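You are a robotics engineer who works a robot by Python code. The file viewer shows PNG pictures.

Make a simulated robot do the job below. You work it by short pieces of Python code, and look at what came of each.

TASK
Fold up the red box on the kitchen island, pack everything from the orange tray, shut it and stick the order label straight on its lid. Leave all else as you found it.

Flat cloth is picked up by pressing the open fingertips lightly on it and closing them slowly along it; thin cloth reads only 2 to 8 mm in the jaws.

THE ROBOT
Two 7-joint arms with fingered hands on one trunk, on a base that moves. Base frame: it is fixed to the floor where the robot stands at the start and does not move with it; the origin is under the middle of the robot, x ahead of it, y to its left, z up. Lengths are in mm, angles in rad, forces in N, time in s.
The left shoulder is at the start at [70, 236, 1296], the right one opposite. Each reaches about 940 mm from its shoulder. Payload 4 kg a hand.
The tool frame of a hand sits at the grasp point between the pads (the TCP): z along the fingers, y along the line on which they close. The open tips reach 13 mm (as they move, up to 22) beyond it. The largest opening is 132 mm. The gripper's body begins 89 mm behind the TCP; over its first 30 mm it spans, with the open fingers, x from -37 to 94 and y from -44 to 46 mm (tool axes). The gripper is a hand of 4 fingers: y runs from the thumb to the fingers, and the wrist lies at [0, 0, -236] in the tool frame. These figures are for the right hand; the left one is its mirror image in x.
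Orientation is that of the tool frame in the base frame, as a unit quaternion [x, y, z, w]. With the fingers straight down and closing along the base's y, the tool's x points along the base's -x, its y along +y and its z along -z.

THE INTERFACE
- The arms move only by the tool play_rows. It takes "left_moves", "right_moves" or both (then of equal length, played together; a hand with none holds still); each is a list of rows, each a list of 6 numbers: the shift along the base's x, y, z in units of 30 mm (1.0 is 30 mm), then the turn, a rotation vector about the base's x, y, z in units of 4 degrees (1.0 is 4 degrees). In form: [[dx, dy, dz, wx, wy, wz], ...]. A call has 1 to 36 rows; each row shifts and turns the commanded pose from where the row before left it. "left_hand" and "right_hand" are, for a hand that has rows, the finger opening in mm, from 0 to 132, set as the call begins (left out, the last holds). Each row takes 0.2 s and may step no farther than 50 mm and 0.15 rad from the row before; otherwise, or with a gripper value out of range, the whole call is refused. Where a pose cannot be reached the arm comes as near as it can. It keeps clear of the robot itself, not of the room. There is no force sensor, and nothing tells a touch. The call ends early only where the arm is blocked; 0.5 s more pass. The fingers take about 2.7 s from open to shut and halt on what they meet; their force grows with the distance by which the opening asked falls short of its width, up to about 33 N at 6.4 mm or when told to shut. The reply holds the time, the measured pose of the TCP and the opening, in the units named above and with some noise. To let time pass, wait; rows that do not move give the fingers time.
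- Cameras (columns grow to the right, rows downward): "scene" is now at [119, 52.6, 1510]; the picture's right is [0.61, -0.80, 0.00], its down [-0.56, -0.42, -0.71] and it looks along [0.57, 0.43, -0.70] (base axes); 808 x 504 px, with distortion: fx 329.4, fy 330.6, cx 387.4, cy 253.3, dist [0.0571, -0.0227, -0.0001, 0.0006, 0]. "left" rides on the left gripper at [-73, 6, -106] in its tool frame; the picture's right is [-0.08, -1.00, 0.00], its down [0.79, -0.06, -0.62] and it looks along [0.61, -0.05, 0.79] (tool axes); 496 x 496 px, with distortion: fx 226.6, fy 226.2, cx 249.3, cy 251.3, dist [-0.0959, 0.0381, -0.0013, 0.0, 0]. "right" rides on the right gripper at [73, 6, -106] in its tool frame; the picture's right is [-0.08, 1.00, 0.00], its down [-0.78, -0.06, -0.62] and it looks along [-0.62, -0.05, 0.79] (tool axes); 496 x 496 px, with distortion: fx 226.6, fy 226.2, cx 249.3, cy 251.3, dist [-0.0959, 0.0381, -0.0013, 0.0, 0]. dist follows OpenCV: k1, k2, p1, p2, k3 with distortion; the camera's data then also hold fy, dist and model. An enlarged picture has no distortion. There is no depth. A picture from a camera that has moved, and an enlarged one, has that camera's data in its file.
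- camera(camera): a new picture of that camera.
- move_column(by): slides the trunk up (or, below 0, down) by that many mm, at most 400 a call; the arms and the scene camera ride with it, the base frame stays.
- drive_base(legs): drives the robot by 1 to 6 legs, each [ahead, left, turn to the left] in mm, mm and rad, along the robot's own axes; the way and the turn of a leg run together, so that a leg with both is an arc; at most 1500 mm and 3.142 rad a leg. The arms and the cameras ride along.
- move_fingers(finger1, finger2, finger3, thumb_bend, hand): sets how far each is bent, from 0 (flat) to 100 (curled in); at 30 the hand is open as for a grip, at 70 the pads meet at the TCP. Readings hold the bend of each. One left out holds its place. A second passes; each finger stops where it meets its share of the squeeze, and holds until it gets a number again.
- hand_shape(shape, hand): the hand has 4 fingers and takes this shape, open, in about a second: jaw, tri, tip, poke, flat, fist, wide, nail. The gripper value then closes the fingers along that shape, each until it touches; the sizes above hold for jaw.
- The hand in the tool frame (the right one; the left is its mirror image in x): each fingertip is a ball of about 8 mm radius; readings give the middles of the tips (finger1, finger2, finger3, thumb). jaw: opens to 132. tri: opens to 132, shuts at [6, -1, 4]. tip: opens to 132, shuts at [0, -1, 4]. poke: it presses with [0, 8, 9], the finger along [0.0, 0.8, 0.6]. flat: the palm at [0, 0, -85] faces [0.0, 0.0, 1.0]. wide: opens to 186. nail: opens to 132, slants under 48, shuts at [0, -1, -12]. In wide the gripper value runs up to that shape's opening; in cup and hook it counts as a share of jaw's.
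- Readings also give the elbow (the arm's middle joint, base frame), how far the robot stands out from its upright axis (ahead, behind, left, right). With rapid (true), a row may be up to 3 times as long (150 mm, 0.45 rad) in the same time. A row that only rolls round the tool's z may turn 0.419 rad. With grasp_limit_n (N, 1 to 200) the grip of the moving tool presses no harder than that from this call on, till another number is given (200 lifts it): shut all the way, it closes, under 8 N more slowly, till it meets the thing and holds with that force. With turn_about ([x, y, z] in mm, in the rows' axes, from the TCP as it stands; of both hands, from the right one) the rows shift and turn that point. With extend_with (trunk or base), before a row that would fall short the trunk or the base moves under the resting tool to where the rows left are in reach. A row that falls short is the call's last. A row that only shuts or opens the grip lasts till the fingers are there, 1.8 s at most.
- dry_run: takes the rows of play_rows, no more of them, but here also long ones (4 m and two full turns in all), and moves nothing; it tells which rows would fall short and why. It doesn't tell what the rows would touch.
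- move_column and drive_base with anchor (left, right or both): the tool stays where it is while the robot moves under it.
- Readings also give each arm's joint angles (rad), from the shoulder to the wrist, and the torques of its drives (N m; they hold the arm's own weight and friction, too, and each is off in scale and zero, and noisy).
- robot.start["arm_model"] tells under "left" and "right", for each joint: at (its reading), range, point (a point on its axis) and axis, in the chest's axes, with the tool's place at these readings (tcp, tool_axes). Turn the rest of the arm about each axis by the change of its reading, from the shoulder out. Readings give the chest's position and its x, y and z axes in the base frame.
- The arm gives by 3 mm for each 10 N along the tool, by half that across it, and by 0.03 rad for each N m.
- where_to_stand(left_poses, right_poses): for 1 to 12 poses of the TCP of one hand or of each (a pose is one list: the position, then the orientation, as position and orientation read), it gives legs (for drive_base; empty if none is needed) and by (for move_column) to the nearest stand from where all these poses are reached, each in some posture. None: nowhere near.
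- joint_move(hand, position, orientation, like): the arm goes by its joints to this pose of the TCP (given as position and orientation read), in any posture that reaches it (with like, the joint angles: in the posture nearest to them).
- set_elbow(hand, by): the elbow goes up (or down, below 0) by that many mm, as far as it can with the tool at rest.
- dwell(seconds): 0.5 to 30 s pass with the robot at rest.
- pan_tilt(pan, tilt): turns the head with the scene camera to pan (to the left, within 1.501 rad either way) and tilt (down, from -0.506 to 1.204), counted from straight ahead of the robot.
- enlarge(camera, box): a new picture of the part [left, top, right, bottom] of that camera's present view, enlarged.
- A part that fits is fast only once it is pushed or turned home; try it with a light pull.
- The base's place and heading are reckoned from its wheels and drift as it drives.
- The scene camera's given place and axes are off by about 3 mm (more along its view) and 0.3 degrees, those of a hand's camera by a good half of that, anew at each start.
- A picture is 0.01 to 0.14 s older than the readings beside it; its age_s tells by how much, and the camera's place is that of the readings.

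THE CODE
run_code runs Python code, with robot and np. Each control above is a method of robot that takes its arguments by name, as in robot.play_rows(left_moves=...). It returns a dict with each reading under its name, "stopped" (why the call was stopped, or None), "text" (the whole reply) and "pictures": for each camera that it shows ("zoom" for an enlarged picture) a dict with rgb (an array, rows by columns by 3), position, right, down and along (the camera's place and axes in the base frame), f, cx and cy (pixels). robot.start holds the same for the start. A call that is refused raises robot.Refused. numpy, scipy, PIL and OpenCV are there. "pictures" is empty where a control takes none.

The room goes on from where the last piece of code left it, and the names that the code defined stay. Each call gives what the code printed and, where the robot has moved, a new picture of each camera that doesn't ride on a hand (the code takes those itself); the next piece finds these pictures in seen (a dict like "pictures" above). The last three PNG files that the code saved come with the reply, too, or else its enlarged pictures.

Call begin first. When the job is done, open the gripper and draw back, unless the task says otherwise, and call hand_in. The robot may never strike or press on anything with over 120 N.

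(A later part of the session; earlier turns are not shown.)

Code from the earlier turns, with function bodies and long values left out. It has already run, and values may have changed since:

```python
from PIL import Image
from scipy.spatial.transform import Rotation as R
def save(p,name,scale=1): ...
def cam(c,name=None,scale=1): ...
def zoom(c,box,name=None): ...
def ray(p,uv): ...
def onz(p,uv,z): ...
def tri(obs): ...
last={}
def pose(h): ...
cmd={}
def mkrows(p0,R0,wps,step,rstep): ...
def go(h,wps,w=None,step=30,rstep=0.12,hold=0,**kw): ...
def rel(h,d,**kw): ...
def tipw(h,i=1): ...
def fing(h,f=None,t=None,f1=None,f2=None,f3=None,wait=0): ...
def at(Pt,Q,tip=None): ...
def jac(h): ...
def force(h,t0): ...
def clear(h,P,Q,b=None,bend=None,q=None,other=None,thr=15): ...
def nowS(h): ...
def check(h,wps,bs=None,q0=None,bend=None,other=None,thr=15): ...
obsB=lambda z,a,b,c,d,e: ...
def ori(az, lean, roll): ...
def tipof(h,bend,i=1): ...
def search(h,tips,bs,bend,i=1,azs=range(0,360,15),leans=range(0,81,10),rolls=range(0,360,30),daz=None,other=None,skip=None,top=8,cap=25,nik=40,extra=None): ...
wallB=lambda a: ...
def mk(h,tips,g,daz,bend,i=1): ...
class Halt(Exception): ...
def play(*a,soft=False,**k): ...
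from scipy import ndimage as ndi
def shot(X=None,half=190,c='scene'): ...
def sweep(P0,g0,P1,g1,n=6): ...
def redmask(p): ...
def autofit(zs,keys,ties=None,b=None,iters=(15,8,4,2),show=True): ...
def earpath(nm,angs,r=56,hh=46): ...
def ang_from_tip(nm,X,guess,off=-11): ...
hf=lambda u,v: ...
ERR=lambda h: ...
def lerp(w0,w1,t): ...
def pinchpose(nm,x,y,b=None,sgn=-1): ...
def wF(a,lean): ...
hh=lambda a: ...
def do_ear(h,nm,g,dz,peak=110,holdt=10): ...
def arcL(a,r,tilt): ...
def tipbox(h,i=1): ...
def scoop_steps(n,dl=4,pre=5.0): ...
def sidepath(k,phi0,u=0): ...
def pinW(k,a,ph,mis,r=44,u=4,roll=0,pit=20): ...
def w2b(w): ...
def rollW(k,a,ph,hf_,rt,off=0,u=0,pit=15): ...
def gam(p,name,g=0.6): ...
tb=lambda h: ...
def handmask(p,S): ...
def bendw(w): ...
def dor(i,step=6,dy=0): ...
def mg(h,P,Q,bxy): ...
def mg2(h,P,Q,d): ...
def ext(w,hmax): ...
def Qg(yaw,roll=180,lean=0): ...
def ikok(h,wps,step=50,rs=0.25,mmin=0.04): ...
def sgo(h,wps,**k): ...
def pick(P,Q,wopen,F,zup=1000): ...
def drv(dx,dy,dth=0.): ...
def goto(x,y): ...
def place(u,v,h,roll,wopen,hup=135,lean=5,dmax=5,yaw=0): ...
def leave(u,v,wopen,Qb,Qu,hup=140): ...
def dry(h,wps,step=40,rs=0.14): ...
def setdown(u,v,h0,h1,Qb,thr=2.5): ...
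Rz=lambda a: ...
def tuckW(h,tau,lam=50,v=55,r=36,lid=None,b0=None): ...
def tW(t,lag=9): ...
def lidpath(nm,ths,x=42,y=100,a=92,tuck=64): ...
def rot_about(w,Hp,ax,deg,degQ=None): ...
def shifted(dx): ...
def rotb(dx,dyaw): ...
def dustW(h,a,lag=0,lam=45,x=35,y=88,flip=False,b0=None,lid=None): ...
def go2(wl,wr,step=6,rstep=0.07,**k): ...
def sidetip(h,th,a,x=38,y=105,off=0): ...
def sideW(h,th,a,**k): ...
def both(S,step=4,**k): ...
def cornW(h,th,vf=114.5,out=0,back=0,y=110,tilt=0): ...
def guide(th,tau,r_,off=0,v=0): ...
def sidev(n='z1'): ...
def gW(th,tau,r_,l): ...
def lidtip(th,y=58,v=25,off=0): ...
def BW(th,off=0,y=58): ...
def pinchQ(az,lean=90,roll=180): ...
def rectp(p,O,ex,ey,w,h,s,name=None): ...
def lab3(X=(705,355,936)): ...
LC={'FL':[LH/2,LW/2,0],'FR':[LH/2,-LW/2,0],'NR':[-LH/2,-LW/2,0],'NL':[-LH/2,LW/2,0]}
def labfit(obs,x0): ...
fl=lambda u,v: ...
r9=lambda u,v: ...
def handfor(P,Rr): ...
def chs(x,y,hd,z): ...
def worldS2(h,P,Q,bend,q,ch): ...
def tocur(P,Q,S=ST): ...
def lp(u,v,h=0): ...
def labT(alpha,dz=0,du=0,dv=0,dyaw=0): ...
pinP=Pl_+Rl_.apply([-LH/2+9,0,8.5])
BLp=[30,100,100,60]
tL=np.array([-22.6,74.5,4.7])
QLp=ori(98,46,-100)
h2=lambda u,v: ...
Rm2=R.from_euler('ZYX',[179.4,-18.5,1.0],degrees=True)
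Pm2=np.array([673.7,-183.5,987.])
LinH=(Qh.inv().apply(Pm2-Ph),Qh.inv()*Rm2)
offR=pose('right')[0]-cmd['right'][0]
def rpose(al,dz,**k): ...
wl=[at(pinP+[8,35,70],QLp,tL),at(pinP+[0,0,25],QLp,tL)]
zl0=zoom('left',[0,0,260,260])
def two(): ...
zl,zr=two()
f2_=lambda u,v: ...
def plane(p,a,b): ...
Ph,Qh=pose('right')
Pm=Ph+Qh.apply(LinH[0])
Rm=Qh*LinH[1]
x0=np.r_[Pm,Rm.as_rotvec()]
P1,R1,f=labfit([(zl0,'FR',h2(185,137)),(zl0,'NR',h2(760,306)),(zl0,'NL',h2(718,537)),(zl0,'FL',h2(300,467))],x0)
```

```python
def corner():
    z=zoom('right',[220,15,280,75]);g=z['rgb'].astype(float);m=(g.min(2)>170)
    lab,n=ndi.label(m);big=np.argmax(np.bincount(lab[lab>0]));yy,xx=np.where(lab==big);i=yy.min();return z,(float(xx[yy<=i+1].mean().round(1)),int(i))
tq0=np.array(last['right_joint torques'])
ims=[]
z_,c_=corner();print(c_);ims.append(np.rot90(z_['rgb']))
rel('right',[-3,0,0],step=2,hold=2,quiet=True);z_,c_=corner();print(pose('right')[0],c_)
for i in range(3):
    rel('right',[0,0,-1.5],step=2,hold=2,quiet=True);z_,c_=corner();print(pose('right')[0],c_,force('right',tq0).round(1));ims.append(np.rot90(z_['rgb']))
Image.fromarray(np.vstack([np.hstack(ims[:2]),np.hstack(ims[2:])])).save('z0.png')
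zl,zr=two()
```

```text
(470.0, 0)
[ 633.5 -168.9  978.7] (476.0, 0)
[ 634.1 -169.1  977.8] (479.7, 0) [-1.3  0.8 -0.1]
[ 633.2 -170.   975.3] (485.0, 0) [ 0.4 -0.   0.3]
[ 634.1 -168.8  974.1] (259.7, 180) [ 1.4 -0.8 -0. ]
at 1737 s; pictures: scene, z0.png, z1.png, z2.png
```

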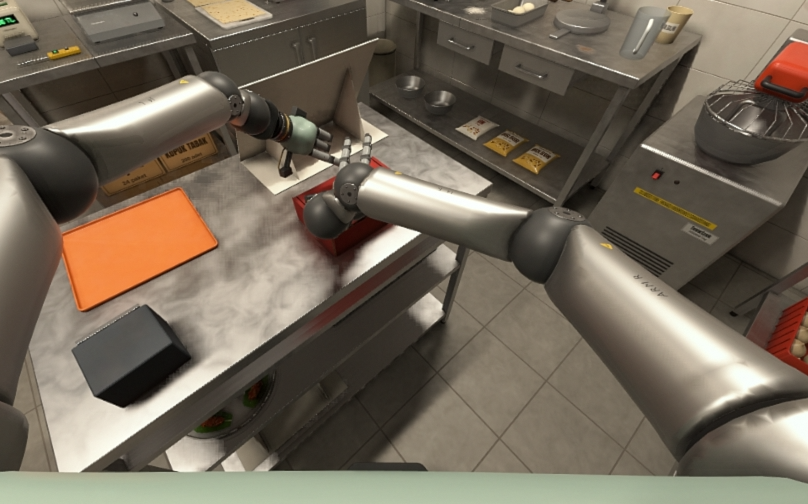

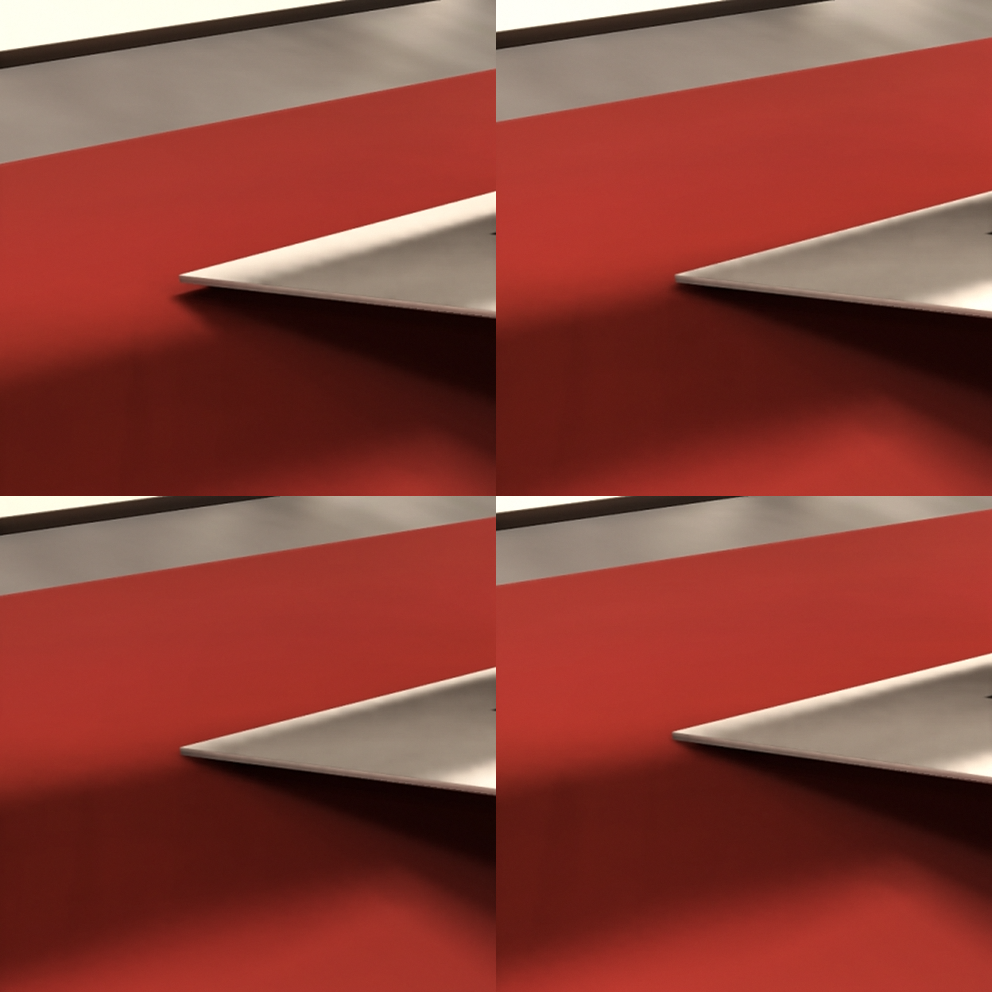

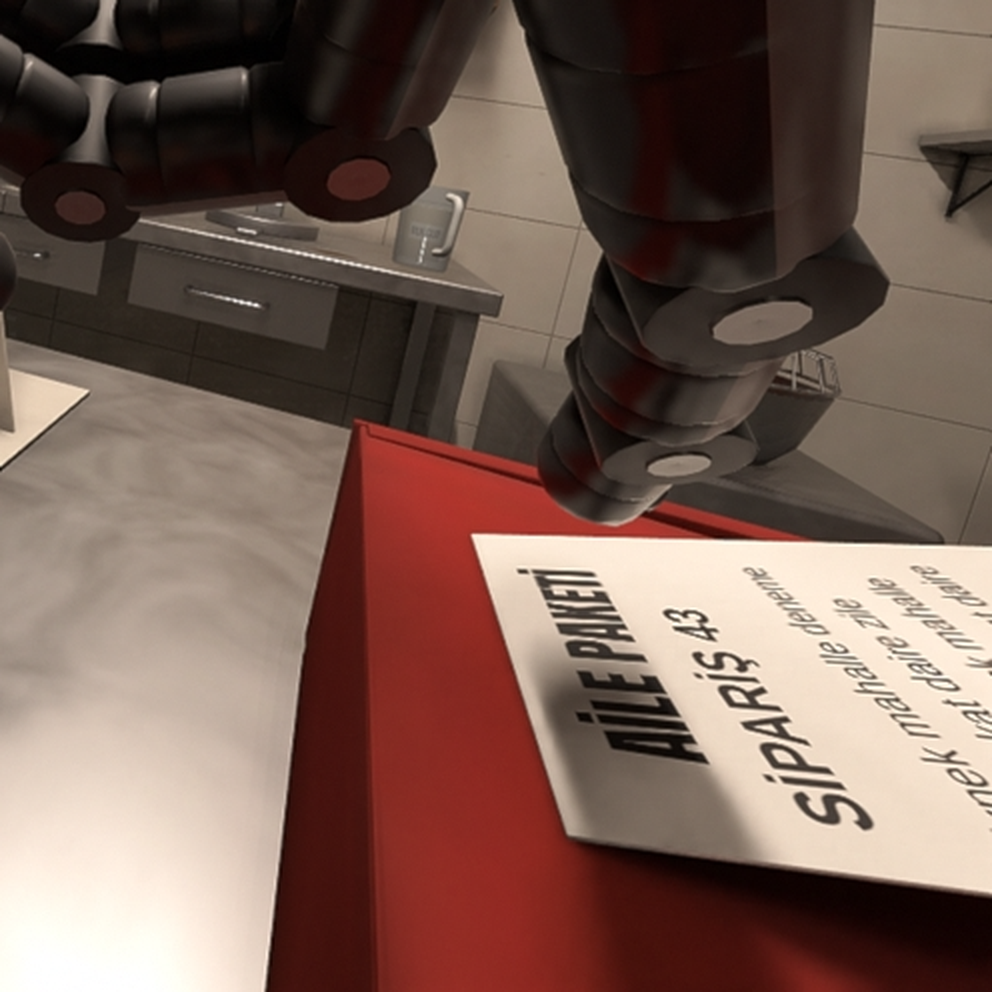

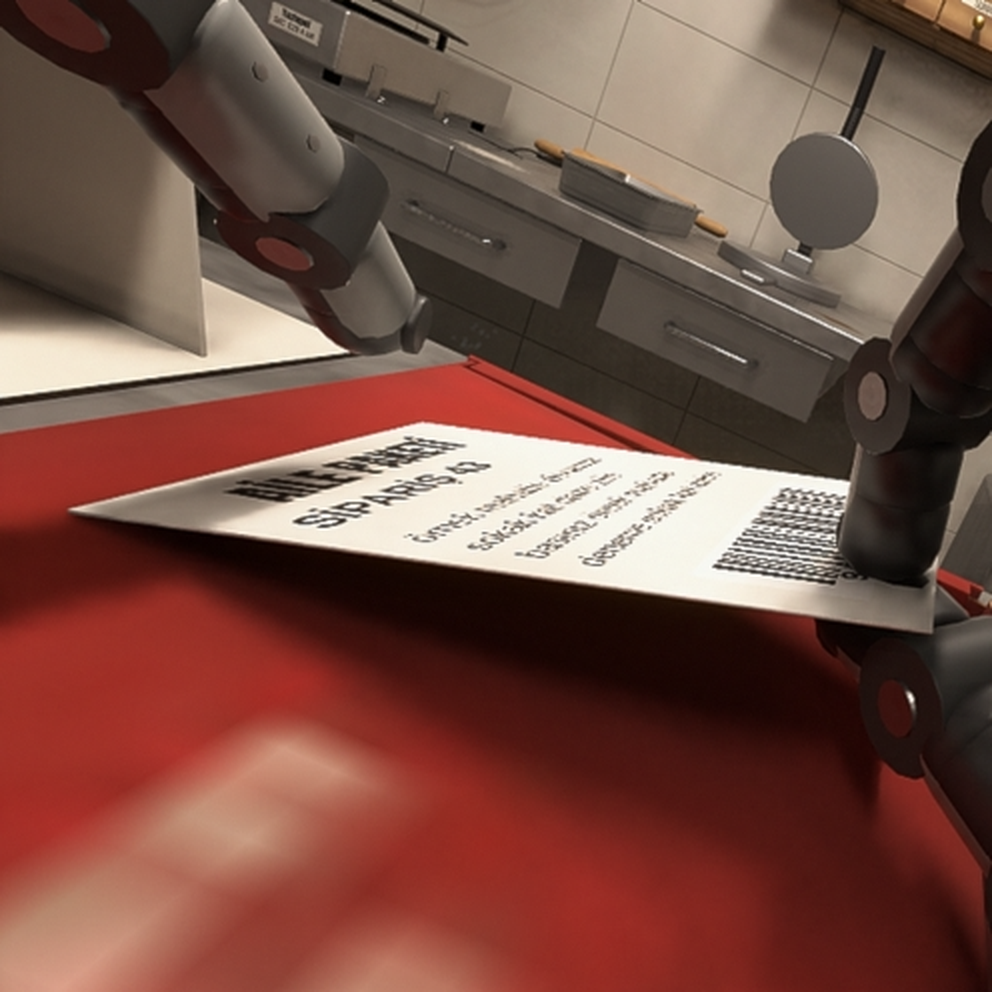

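```python
def edge(p,pts,z_,f=f2_):
    X=[onz(p,f(*q),z_) for q in pts];d=X[1]-X[0];print(np.round(X,1).tolist(),np.degrees(np.arctan2(d[1],d[0])).round(2))
edge(zl,[(471,534),(567,835)],936);edge(zl,[(364,445),(378,991)],935)
tl=tipw('left',0);print(tl)
rel('left',np.array([723.0,-182.0,951.5])-tl,step=4,hold=2,quiet=True)
tqL=np.array(last['left_joint torques']);print(tipw('left',0))
def close():
    z=zoom('right',[215,25,325,135]);return np.rot90(z['rgb'])
ims=[close()]
for i in range(3):
    rel('left',[0,0,-2],step=2,hold=2,quiet=True);print(tipw('left',0).round(1),force('left',tqL).round(1),last['left_bend']);ims.append(close())
Image.fromarray(np.vstack([np.hstack(ims[:2]),np.hstack(ims[2:])])).save('z0.png')
zl,zr=two()
```

```text
[[728.9, -221.4, 936.0], [729.9, -144.5, 936.0]] 89.27
[[749.3, -263.7, 935.0], [750.3, -118.5, 935.0]] 89.63
[ 724.718 -182.435  967.018]
[ 722.418 -182.935  951.418]
[ 723.4 -182.9  950.2] [-0.5  1.   1.1] [30.0, 100.0, 100.0, 44.0]
[ 722.2 -182.4  948.2] [-1.8  3.2  3.1] [30.0, 100.0, 100.0, 44.0]
[ 721.1 -183.4  948. ] [0.1 1.  4.6] [30.0, 100.0, 100.0, 44.0]
at 1741 s; pictures: scene, z0.png, z1.png, z2.png
```

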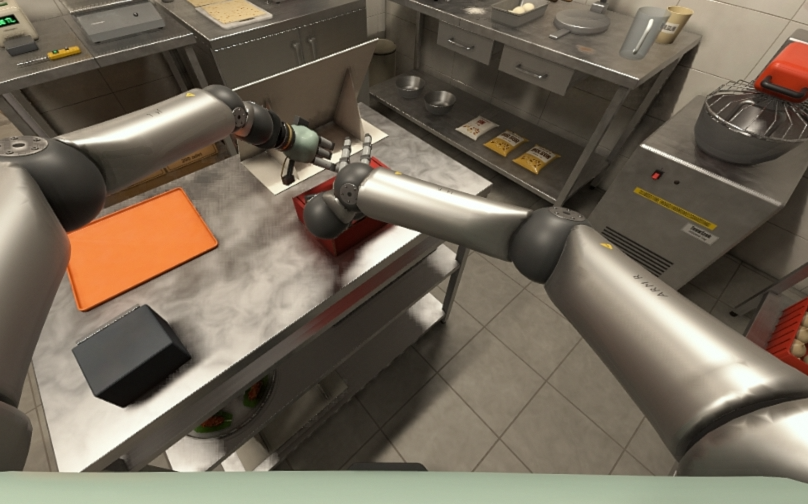

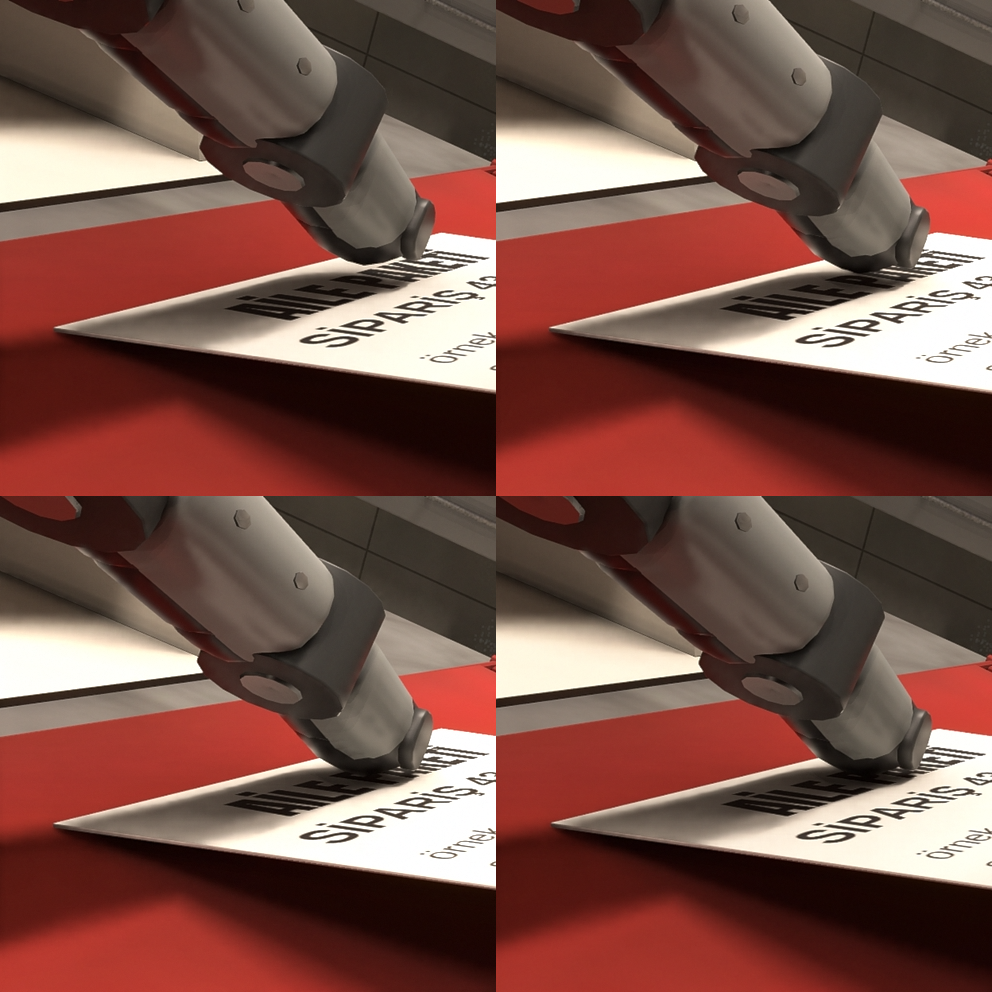

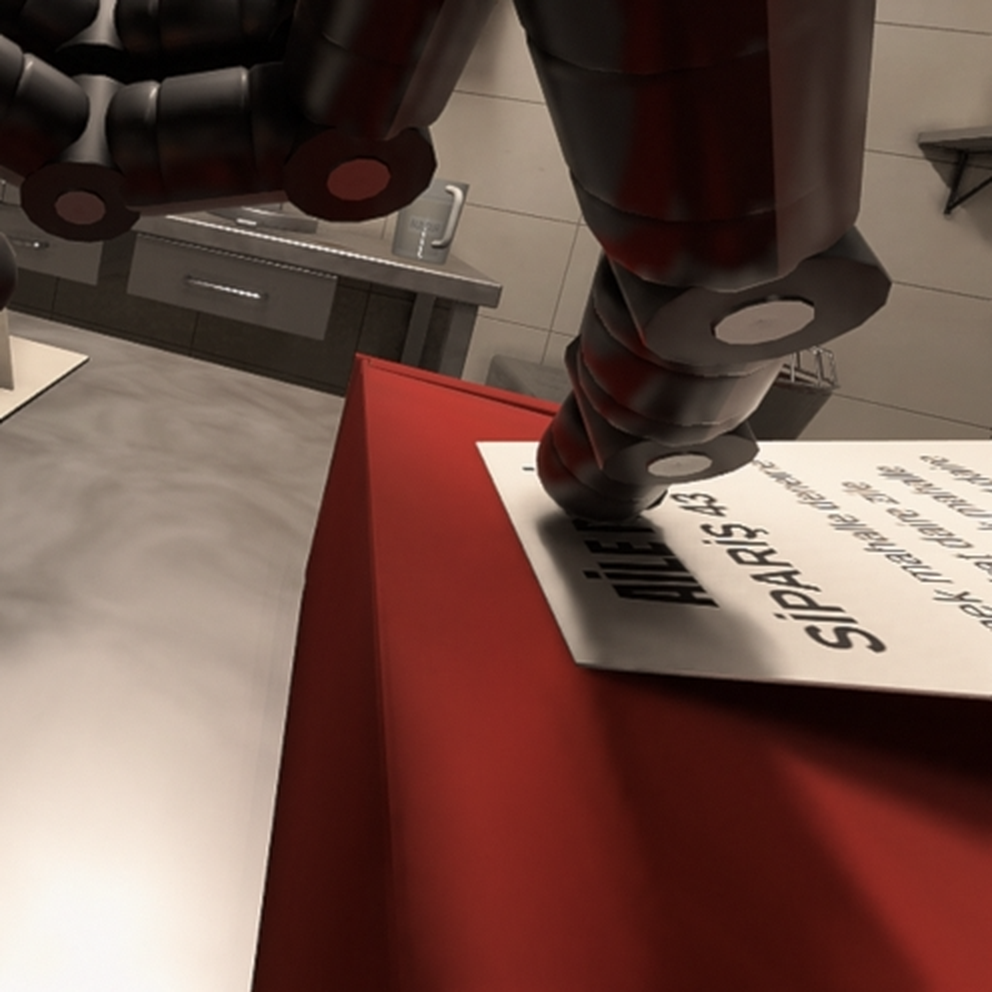

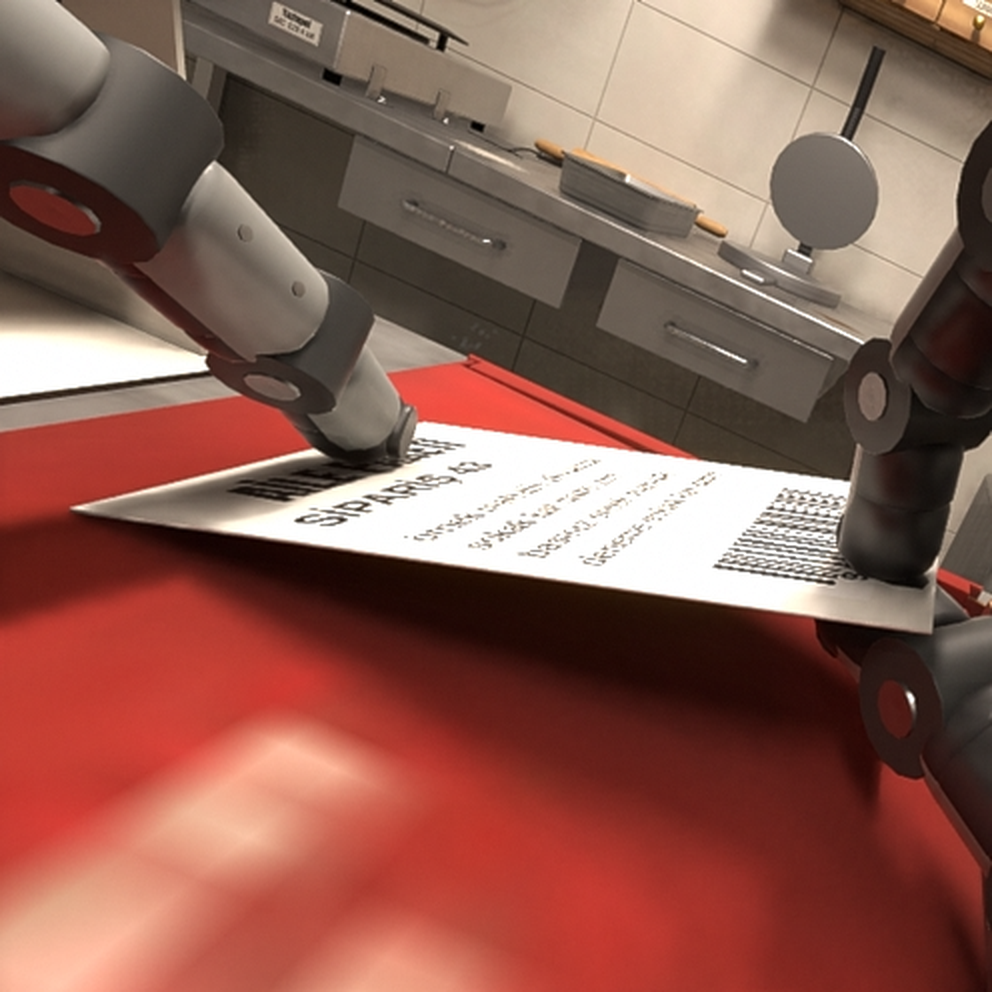

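```python
fing('right',t=65,wait=0.5)
fing('right',f2=55,wait=0.5)
print(force('left',tqL).round(1),tipw('right',3))
zl,zr=two();pr=cam('right');Image.fromarray(np.rot90(pr['rgb'])).resize((992,992),Image.LANCZOS).save('r.png')
edge(zl,[(476,442),(576,663)],936)
```

```text
right bend [4.0, 76.0, 3.0, 66.0] [[23.2, 100.1, -9.0], [0.5, -1.2, -1.8], [-23.1, 98.7, -8.7], [-0.2, -15.0, 2.6]]
right bend [4.0, 55.0, 3.0, 65.0] [[23.2, 100.1, -9.0], [-0.1, 33.3, 5.4], [-22.4, 99.7, -9.3], [0.0, -18.5, 3.8]]
[-0.5  1.5  1.6] [ 627.201 -169.751  956.356]
[[732.3, -210.2, 936.0], [733.7, -137.2, 936.0]] 88.91
at 1745 s; pictures: scene, z1.png, z2.png, r.png
```

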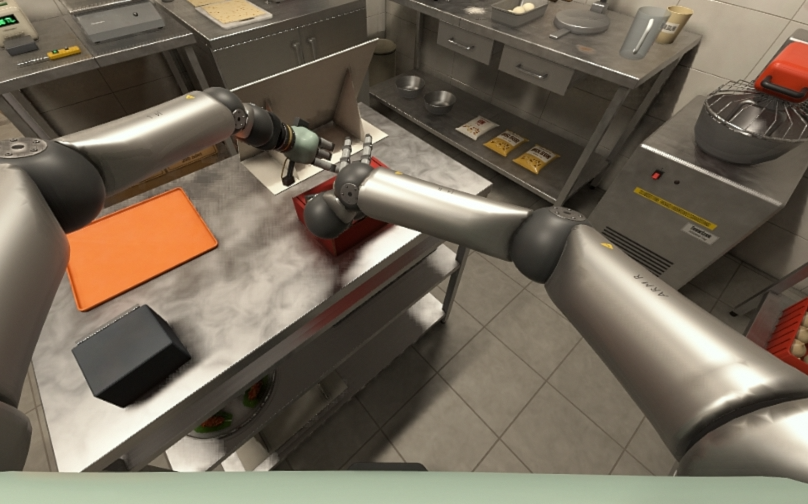

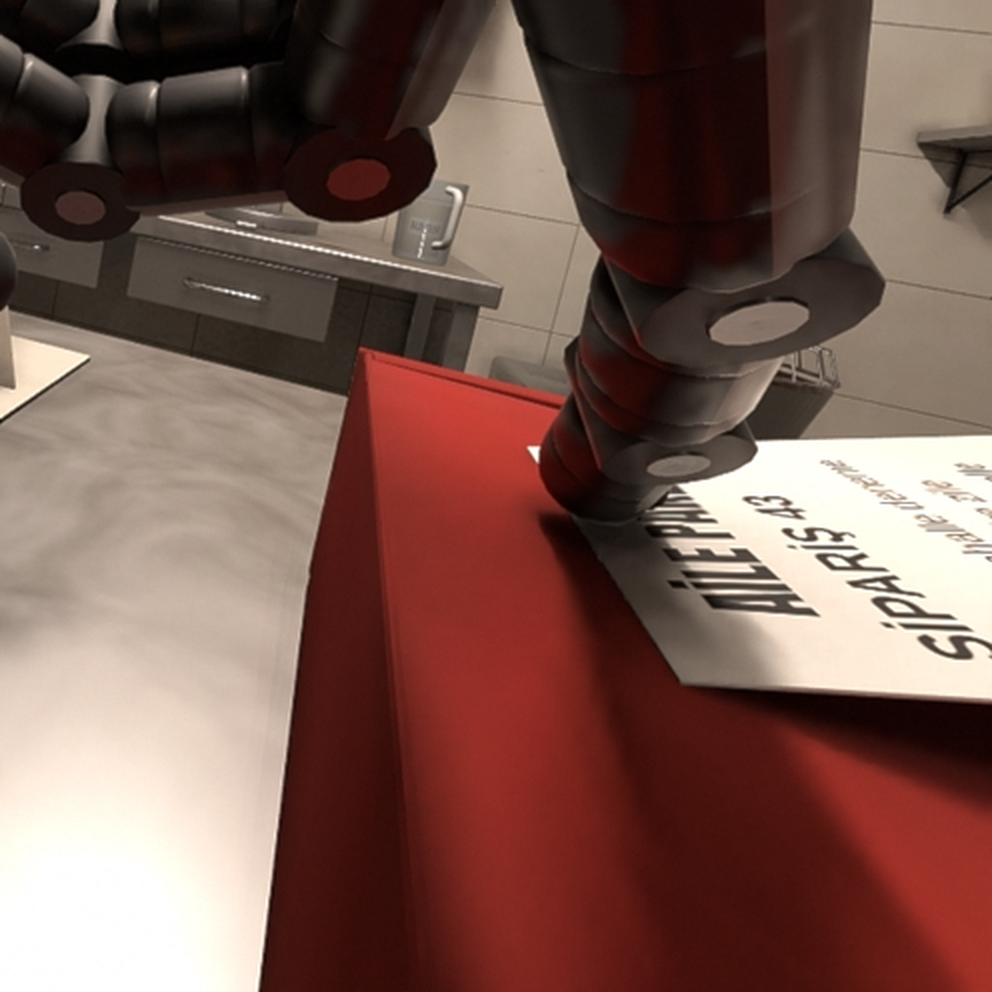

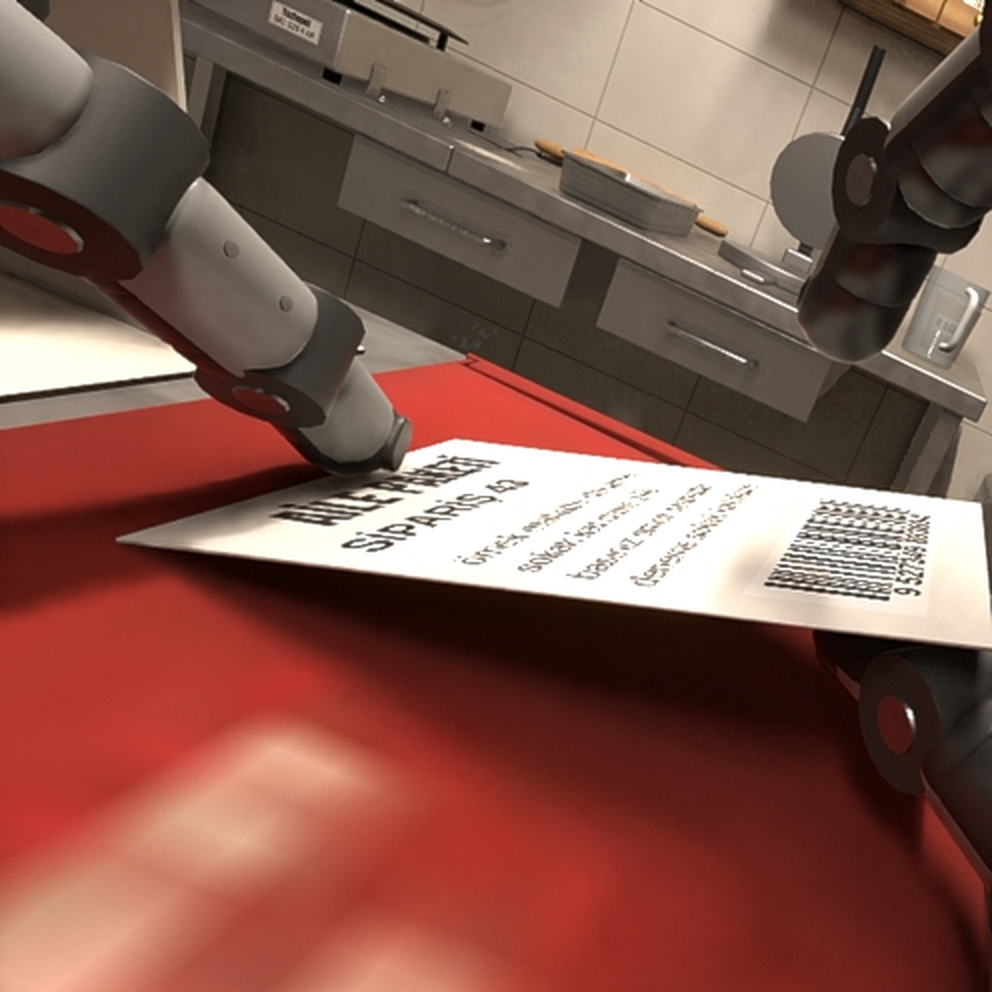

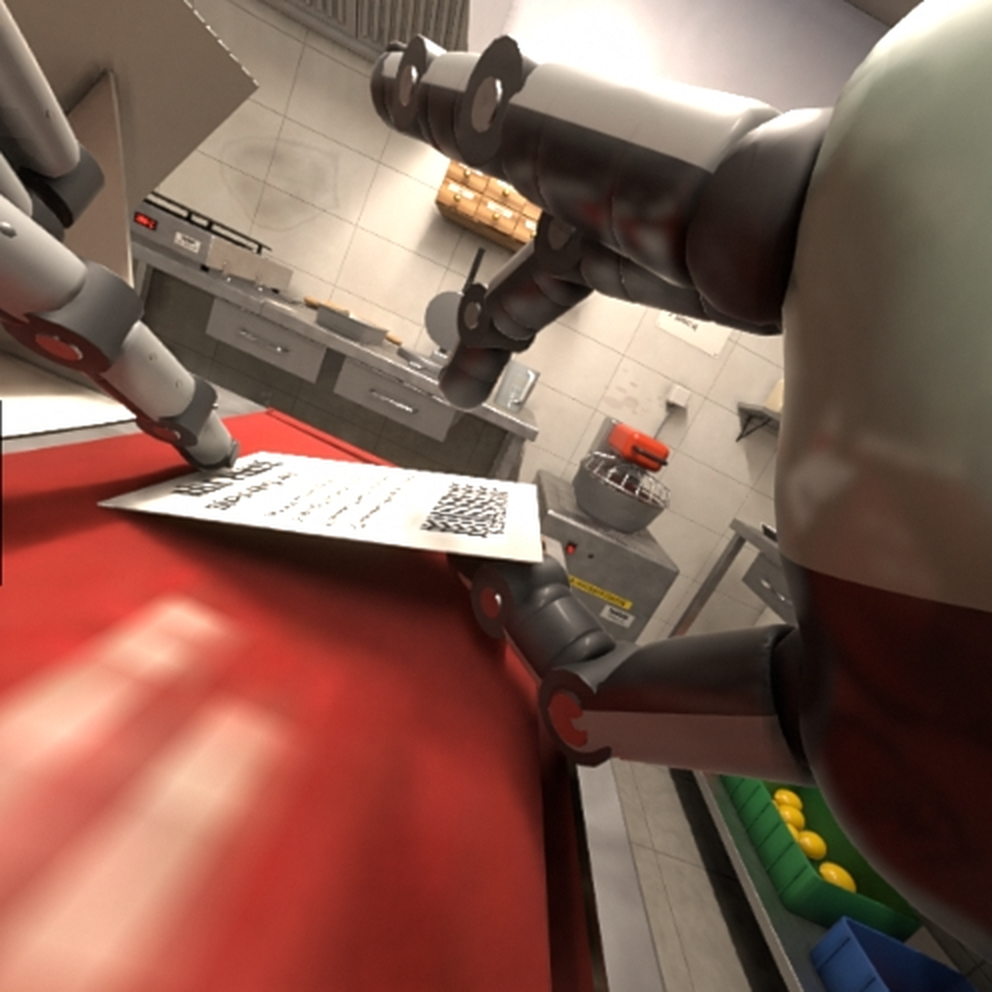

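```python
g2=lambda u,v:h2(991-v,u)
print(force('left',tqL).round(1),tipw('left',0))
edge(zl,[(528,447),(682,682)],936);edge(zl,[(370,362),(408,850)],935)
Ph,Qh=pose('right');Pm=Ph+Qh.apply(LinH[0]);Rm=Qh*LinH[1];x0=np.r_[Pm,Rm.as_rotvec()]
oR=[(zr,'NR',g2(116,541)),(zr,'NL',g2(455,438)),(zr,'FL',g2(980,504)),(pr,'FR',g2(543,561))]
P1,R1,f=labfit(oR,x0);print(P1.round(1),R1.as_euler('ZYX',degrees=True).round(1),f.round(1),{k:(P1+R1.apply(LC[k])).round(1) for k in LC})
print('thumb in label',R1.inv().apply(tipw('right',3)-P1))
# before release, same camera
P0,R0,f=labfit([(zr,'NR',g2(73,510)),(zr,'NL',g2(421,422)),(zr,'FR',g2(933,633))],x0);print(P0.round(1),R0.as_euler('ZYX',degrees=True).round(1))
```

```text
[-0.5  1.5  1.6] [ 721.726 -182.952  945.868]
[[721.9, -216.5, 936.0], [723.3, -140.4, 936.0]] 88.94
[[750.4, -266.6, 935.0], [751.6, -105.9, 935.0]] 89.55
[ 666.4 -181.9  956. ] [179.3 -18.6   0.1] [ 0.2  0.1 -0.3 -0.1  0.2  0.1 -0.2 -0. ] {'FL': array([ 612.3, -219. ,  974.1]), 'FR': array([ 613.1, -143.5,  974. ]), 'NR': array([ 720.5, -144.8,  937.9]), 'NL': array([ 719.7, -220.3,  938. ])}
thumb in label [ 37.415 -11.706 -12.178]
[ 674.5 -185.1  954.2] [180.  -17.1  -0.1]
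at 1745 s; pictures: none, as the robot has not moved
```

```python
def labL(show=True):
    # far edge of the label from the left camera, automatic corners
    z=zoom('left',[0,40,280,320]);g=z['rgb'].astype(float)
    return z
rel('left',[0,0,22],step=4,hold=2,quiet=True)
za=zoom('left',[0,40,280,320]);ra=zoom('right',[130,20,400,290]);p0=pose('right')[0]
rel('right',[-4,0,0],step=2,hold=2,quiet=True)
zb=zoom('left',[0,40,280,320]);rb=zoom('right',[130,20,400,290]);print(p0,pose('right')[0])
Image.fromarray(np.vstack([np.hstack([za['rgb'][::-1,::-1],zb['rgb'][::-1,::-1]]),np.hstack([np.rot90(ra['rgb']),np.rot90(rb['rgb'])])])).save('z1.png')
```

```text
[ 634.1 -170.9  973.9] [ 631.  -170.   973.7]
at 1748 s; pictures: scene, z1.png
```

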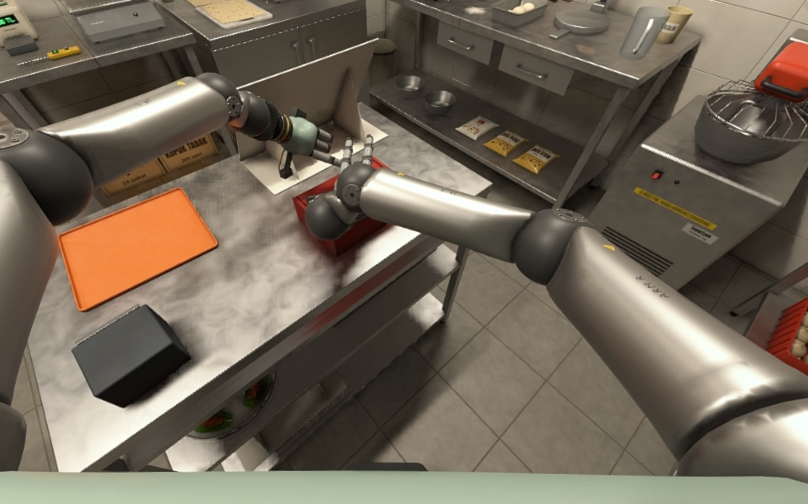

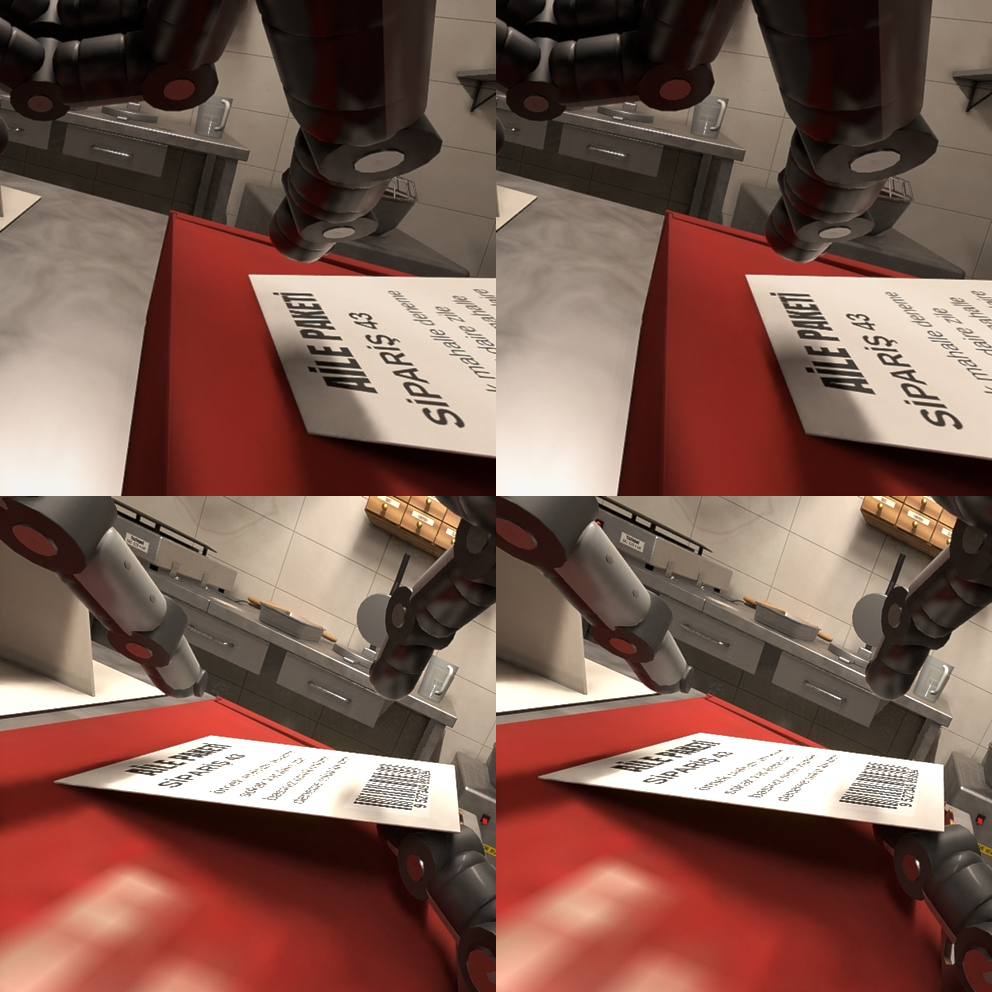

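```python
def quad(za,zb,ra,rb):
    Image.fromarray(np.vstack([np.hstack([za['rgb'][::-1,::-1],zb['rgb'][::-1,::-1]]),np.hstack([np.rot90(ra['rgb']),np.rot90(rb['rgb'])])])).save('z1.png')
def LR(): return zoom('left',[0,40,280,320]),zoom('right',[130,20,400,290])
def faredge(z,zz=936,show=True):
    g=z['rgb'][::-1,::-1].astype(float);m=(g[...,1]>0.72*g[...,0])&(g[...,1]>55)
    red=(g[...,1]<0.5*g[...,0])&(g[...,0]>30)
    pts=[]
    for row in range(200,495):
        rr=np.where(red[row,150:])[0]
        if len(rr)<10:continue
        s=150+rr[0];k=np.where(m[row,s+15:])[0]
        if len(k)==0:continue
        c=s+15+k[0]
        if red[row,c-6:c-2].all() and m[row,c:c+6].all():pts.append((c-.5,row))
    X=np.array([onz(z,(495-u,495-v),zz) for u,v in pts]);best=None
    rs=np.random.RandomState(0)
    for _ in range(300):
        i,j=rs.choice(len(X),2,replace=False);d=X[j]-X[i]
        if abs(d[1])<10 or abs(d[0])>0.3*abs(d[1]):continue
        e=np.abs(X[:,0]-X[i,0]-(X[:,1]-X[i,1])*d[0]/d[1])<0.4
        if best is None or e.sum()>best.sum():best=e
    Y=X[best];k=np.polyfit(Y[:,1]+182,Y[:,0],1)
    if show:print('far edge x %.1f yaw %.2f y %.1f..%.1f n %d'%(k[1],-np.degrees(np.arctan(k[0])),Y[:,1].min(),Y[:,1].max(),len(Y)))
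    return k
faredge(za);faredge(zb)
rel('right',[-4,0,0],step=2,hold=2,quiet=True)
za,ra=zb,rb;zb,rb=LR();faredge(zb);quad(za,zb,ra,rb);print(pose('right')[0])
```

```text
far edge x 722.3 yaw -0.82 y -217.2..-141.4 n 158
far edge x 721.9 yaw -0.86 y -217.5..-141.4 n 159
far edge x 721.7 yaw -1.10 y -217.7..-141.5 n 159
[ 627.6 -170.4  975. ]
at 1749 s; pictures: scene, z1.png
```

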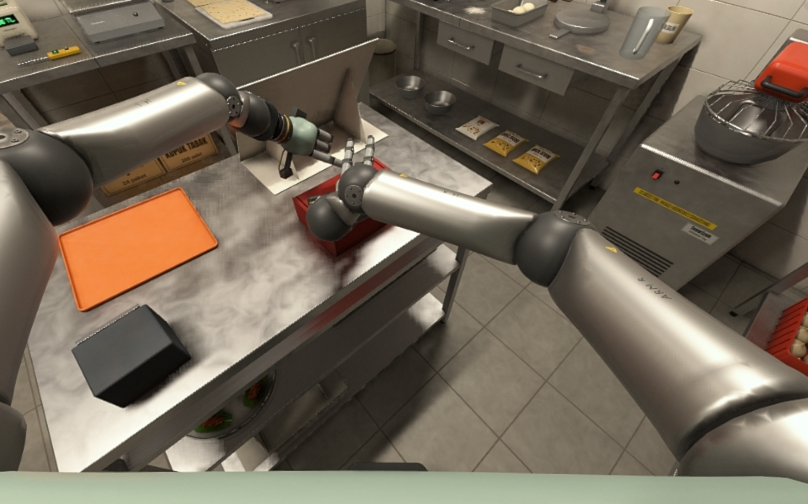

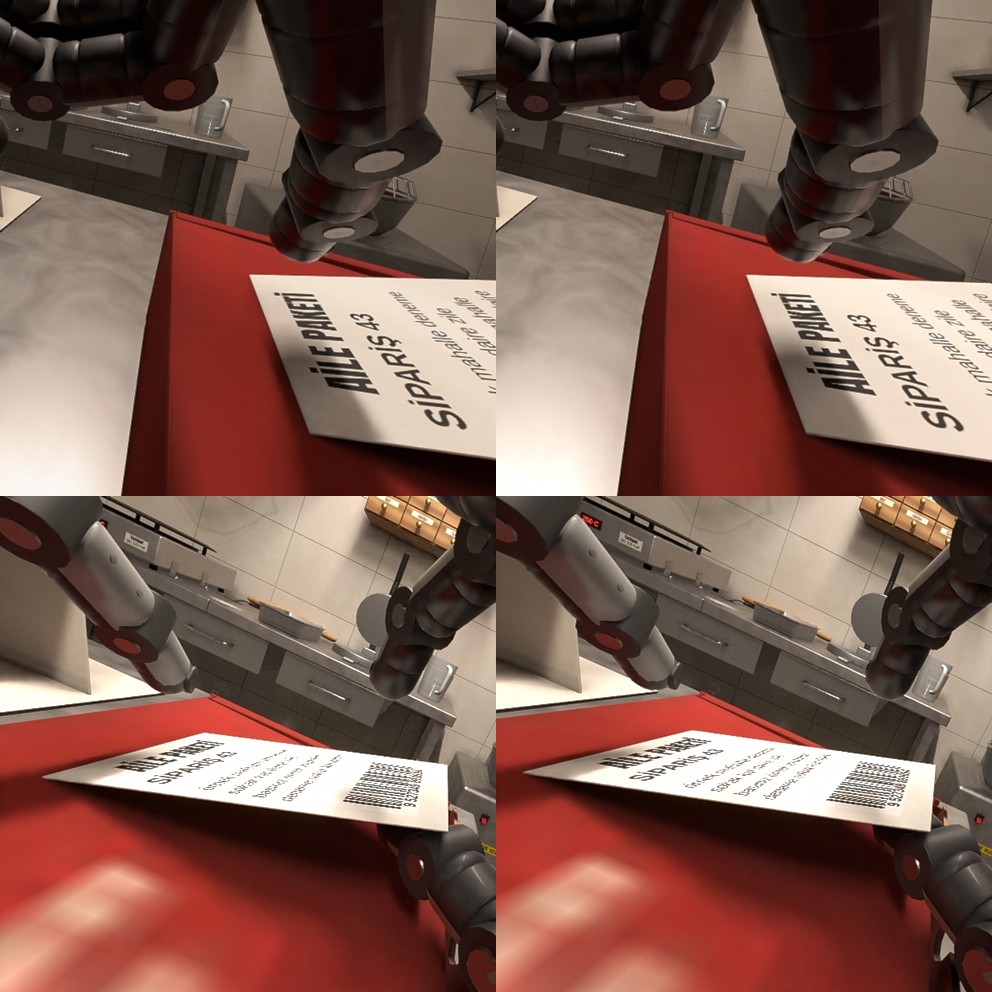

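```python
fing('right',f2=72,wait=0.5);fing('right',f2=76,wait=0.5)
za,ra=LR();faredge(za)
fing('right',t=68.5,wait=0.5)
zb,rb=LR();faredge(zb);quad(za,zb,ra,rb)
```

```text
right bend [4.0, 72.0, 3.0, 65.0] [[23.2, 100.1, -9.0], [-0.5, 5.6, 3.4], [-22.4, 99.7, -9.3], [0.0, -18.5, 3.8]]
right bend [4.0, 76.0, 3.0, 65.0] [[23.2, 100.1, -9.0], [0.5, -1.3, -1.6], [-22.4, 99.7, -9.3], [0.0, -18.1, 3.7]]
far edge x 722.8 yaw 0.62 y -215.2..-139.0 n 168
right bend [4.0, 75.0, 3.0, 68.0] [[23.2, 100.1, -9.0], [-0.3, -0.3, -2.1], [-22.4, 99.7, -9.3], [0.1, -12.8, 4.0]]
far edge x 723.6 yaw 0.86 y -216.3..-139.9 n 162
at 1755 s; pictures: scene, z1.png
```

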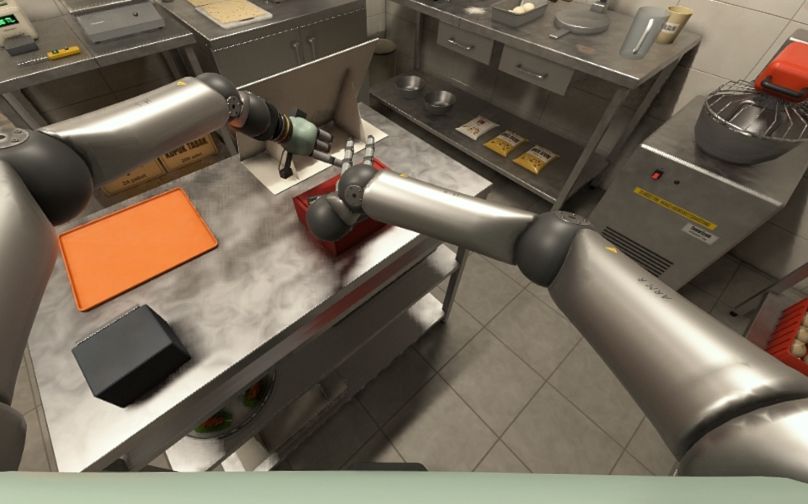

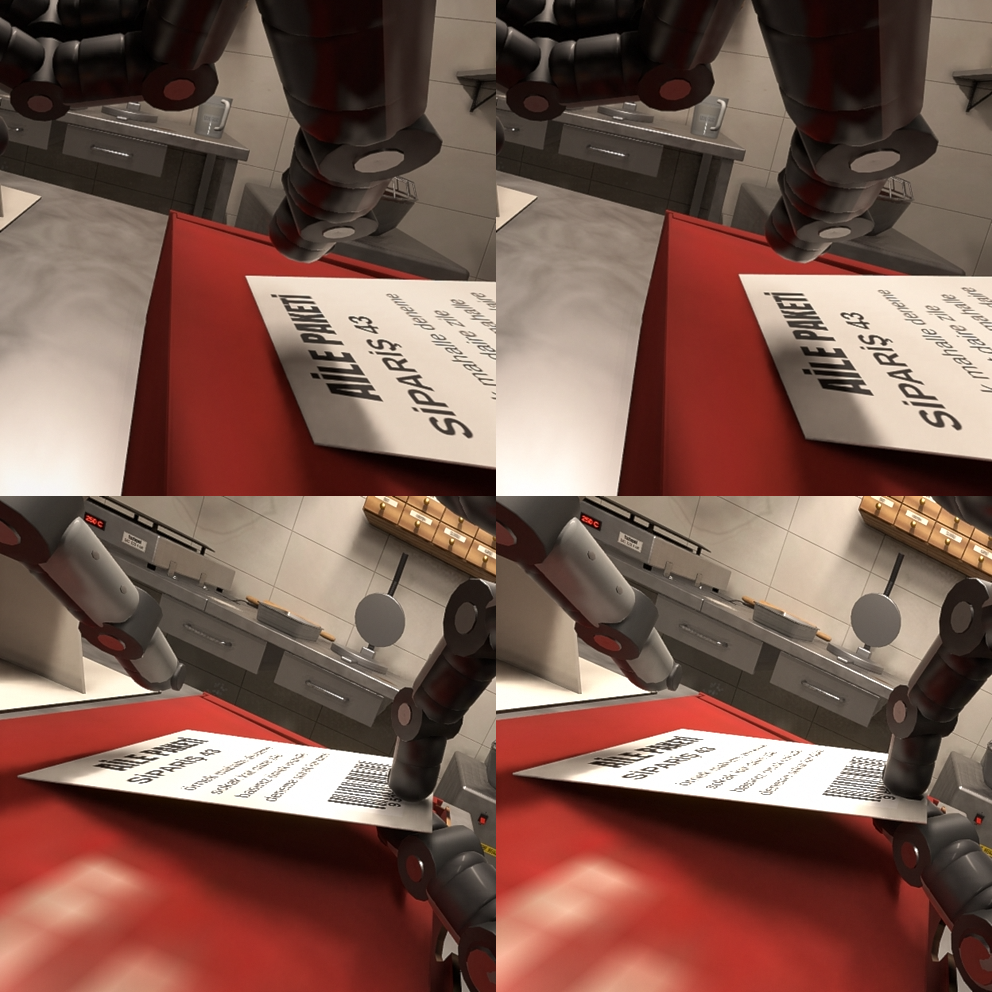

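```python
def rotabout(h,C,deg,shift):
    P,Q=cmd[h];Rr=R.from_euler('z',deg,degrees=True);return (np.array(C)+Rr.apply(P-C)+shift,Rr*Q)
rel('right',[0,0,7],step=2,hold=1,quiet=True)
go('right',rotabout('right',np.array([723.6,-178,936.]),-1.3,np.array([6,-3.5,0])),step=2,rstep=0.01,hold=2,quiet=True)
za,ra=LR()
rel('right',[0,0,-8],step=2,hold=2)
zb,rb=LR();faredge(zb);quad(za,zb,ra,rb)
```

```text
t=1758.5 stopped=None
 left p=[799.0, -174.4, 977.7] y=[-0.96 -0.26  0.13] z=[ 0.1  -0.71 -0.7 ] w=87.8 fingers
 right p=[632.7, -171.7, 972.8] y=[ 0.47 -0.22  0.85] z=[ 0.48 -0.75 -0.46] w=101.5 fingers
   right err [-0.1 -1.7 -0.3] [0.  0.3 0.1] q [ 1.18  0.01 -1.4   1.28 -0.89 -1.5   2.12]
far edge x 730.1 yaw -0.12 y -219.3..-142.9 n 147
at 1759 s; pictures: scene, z1.png
```

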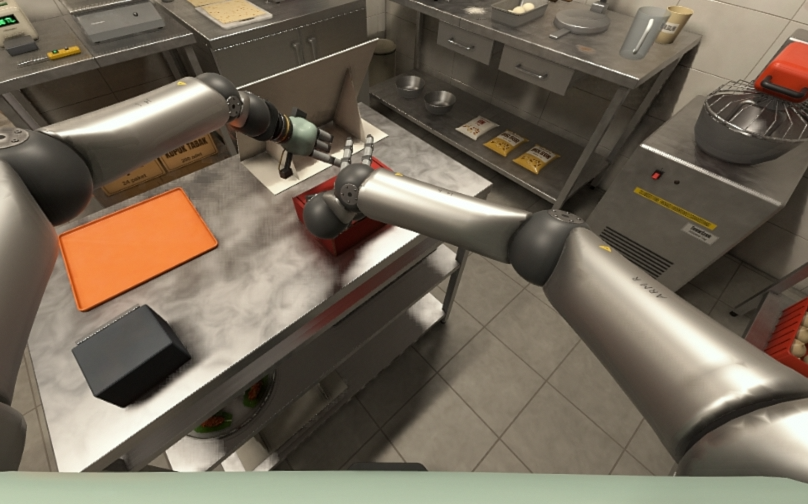

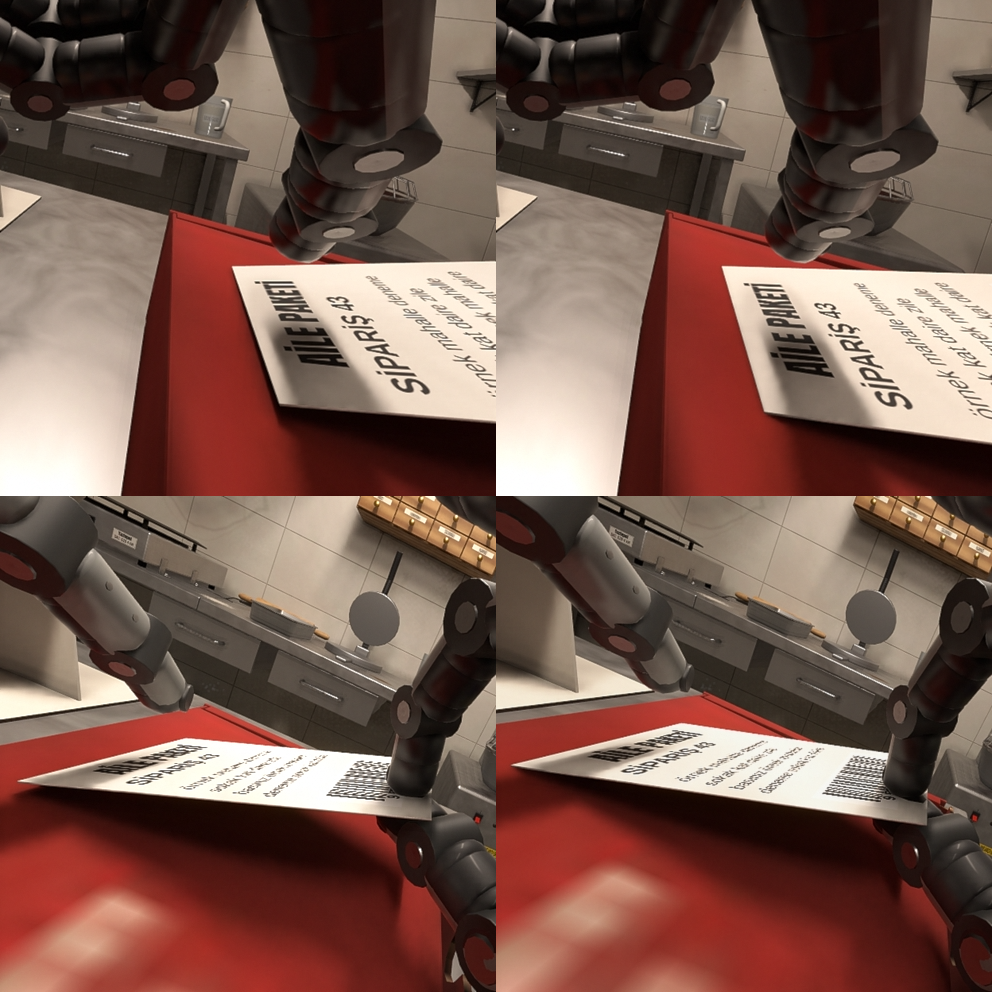

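```python
fing('right',t=65,wait=0.5)
fing('right',f2=55,wait=0.5)
za,ra=LR();faredge(za)
rel('right',[-4,0,0],step=2,hold=2,quiet=True)
zb,rb=LR();faredge(zb);quad(za,zb,ra,rb)
```

```text
right bend [4.0, 76.0, 3.0, 65.0] [[23.2, 100.1, -9.0], [0.2, -2.1, -1.8], [-22.4, 99.7, -9.3], [-0.3, -17.5, 4.4]]
right bend [4.0, 55.0, 3.0, 65.0] [[23.2, 100.1, -9.0], [0.6, 30.9, 5.1], [-22.4, 99.7, -9.3], [0.0, -17.7, 3.2]]
far edge x 730.9 yaw 0.37 y -218.4..-142.4 n 148
far edge x 730.9 yaw 0.28 y -218.7..-142.4 n 148
at 1763 s; pictures: scene, z1.png
```

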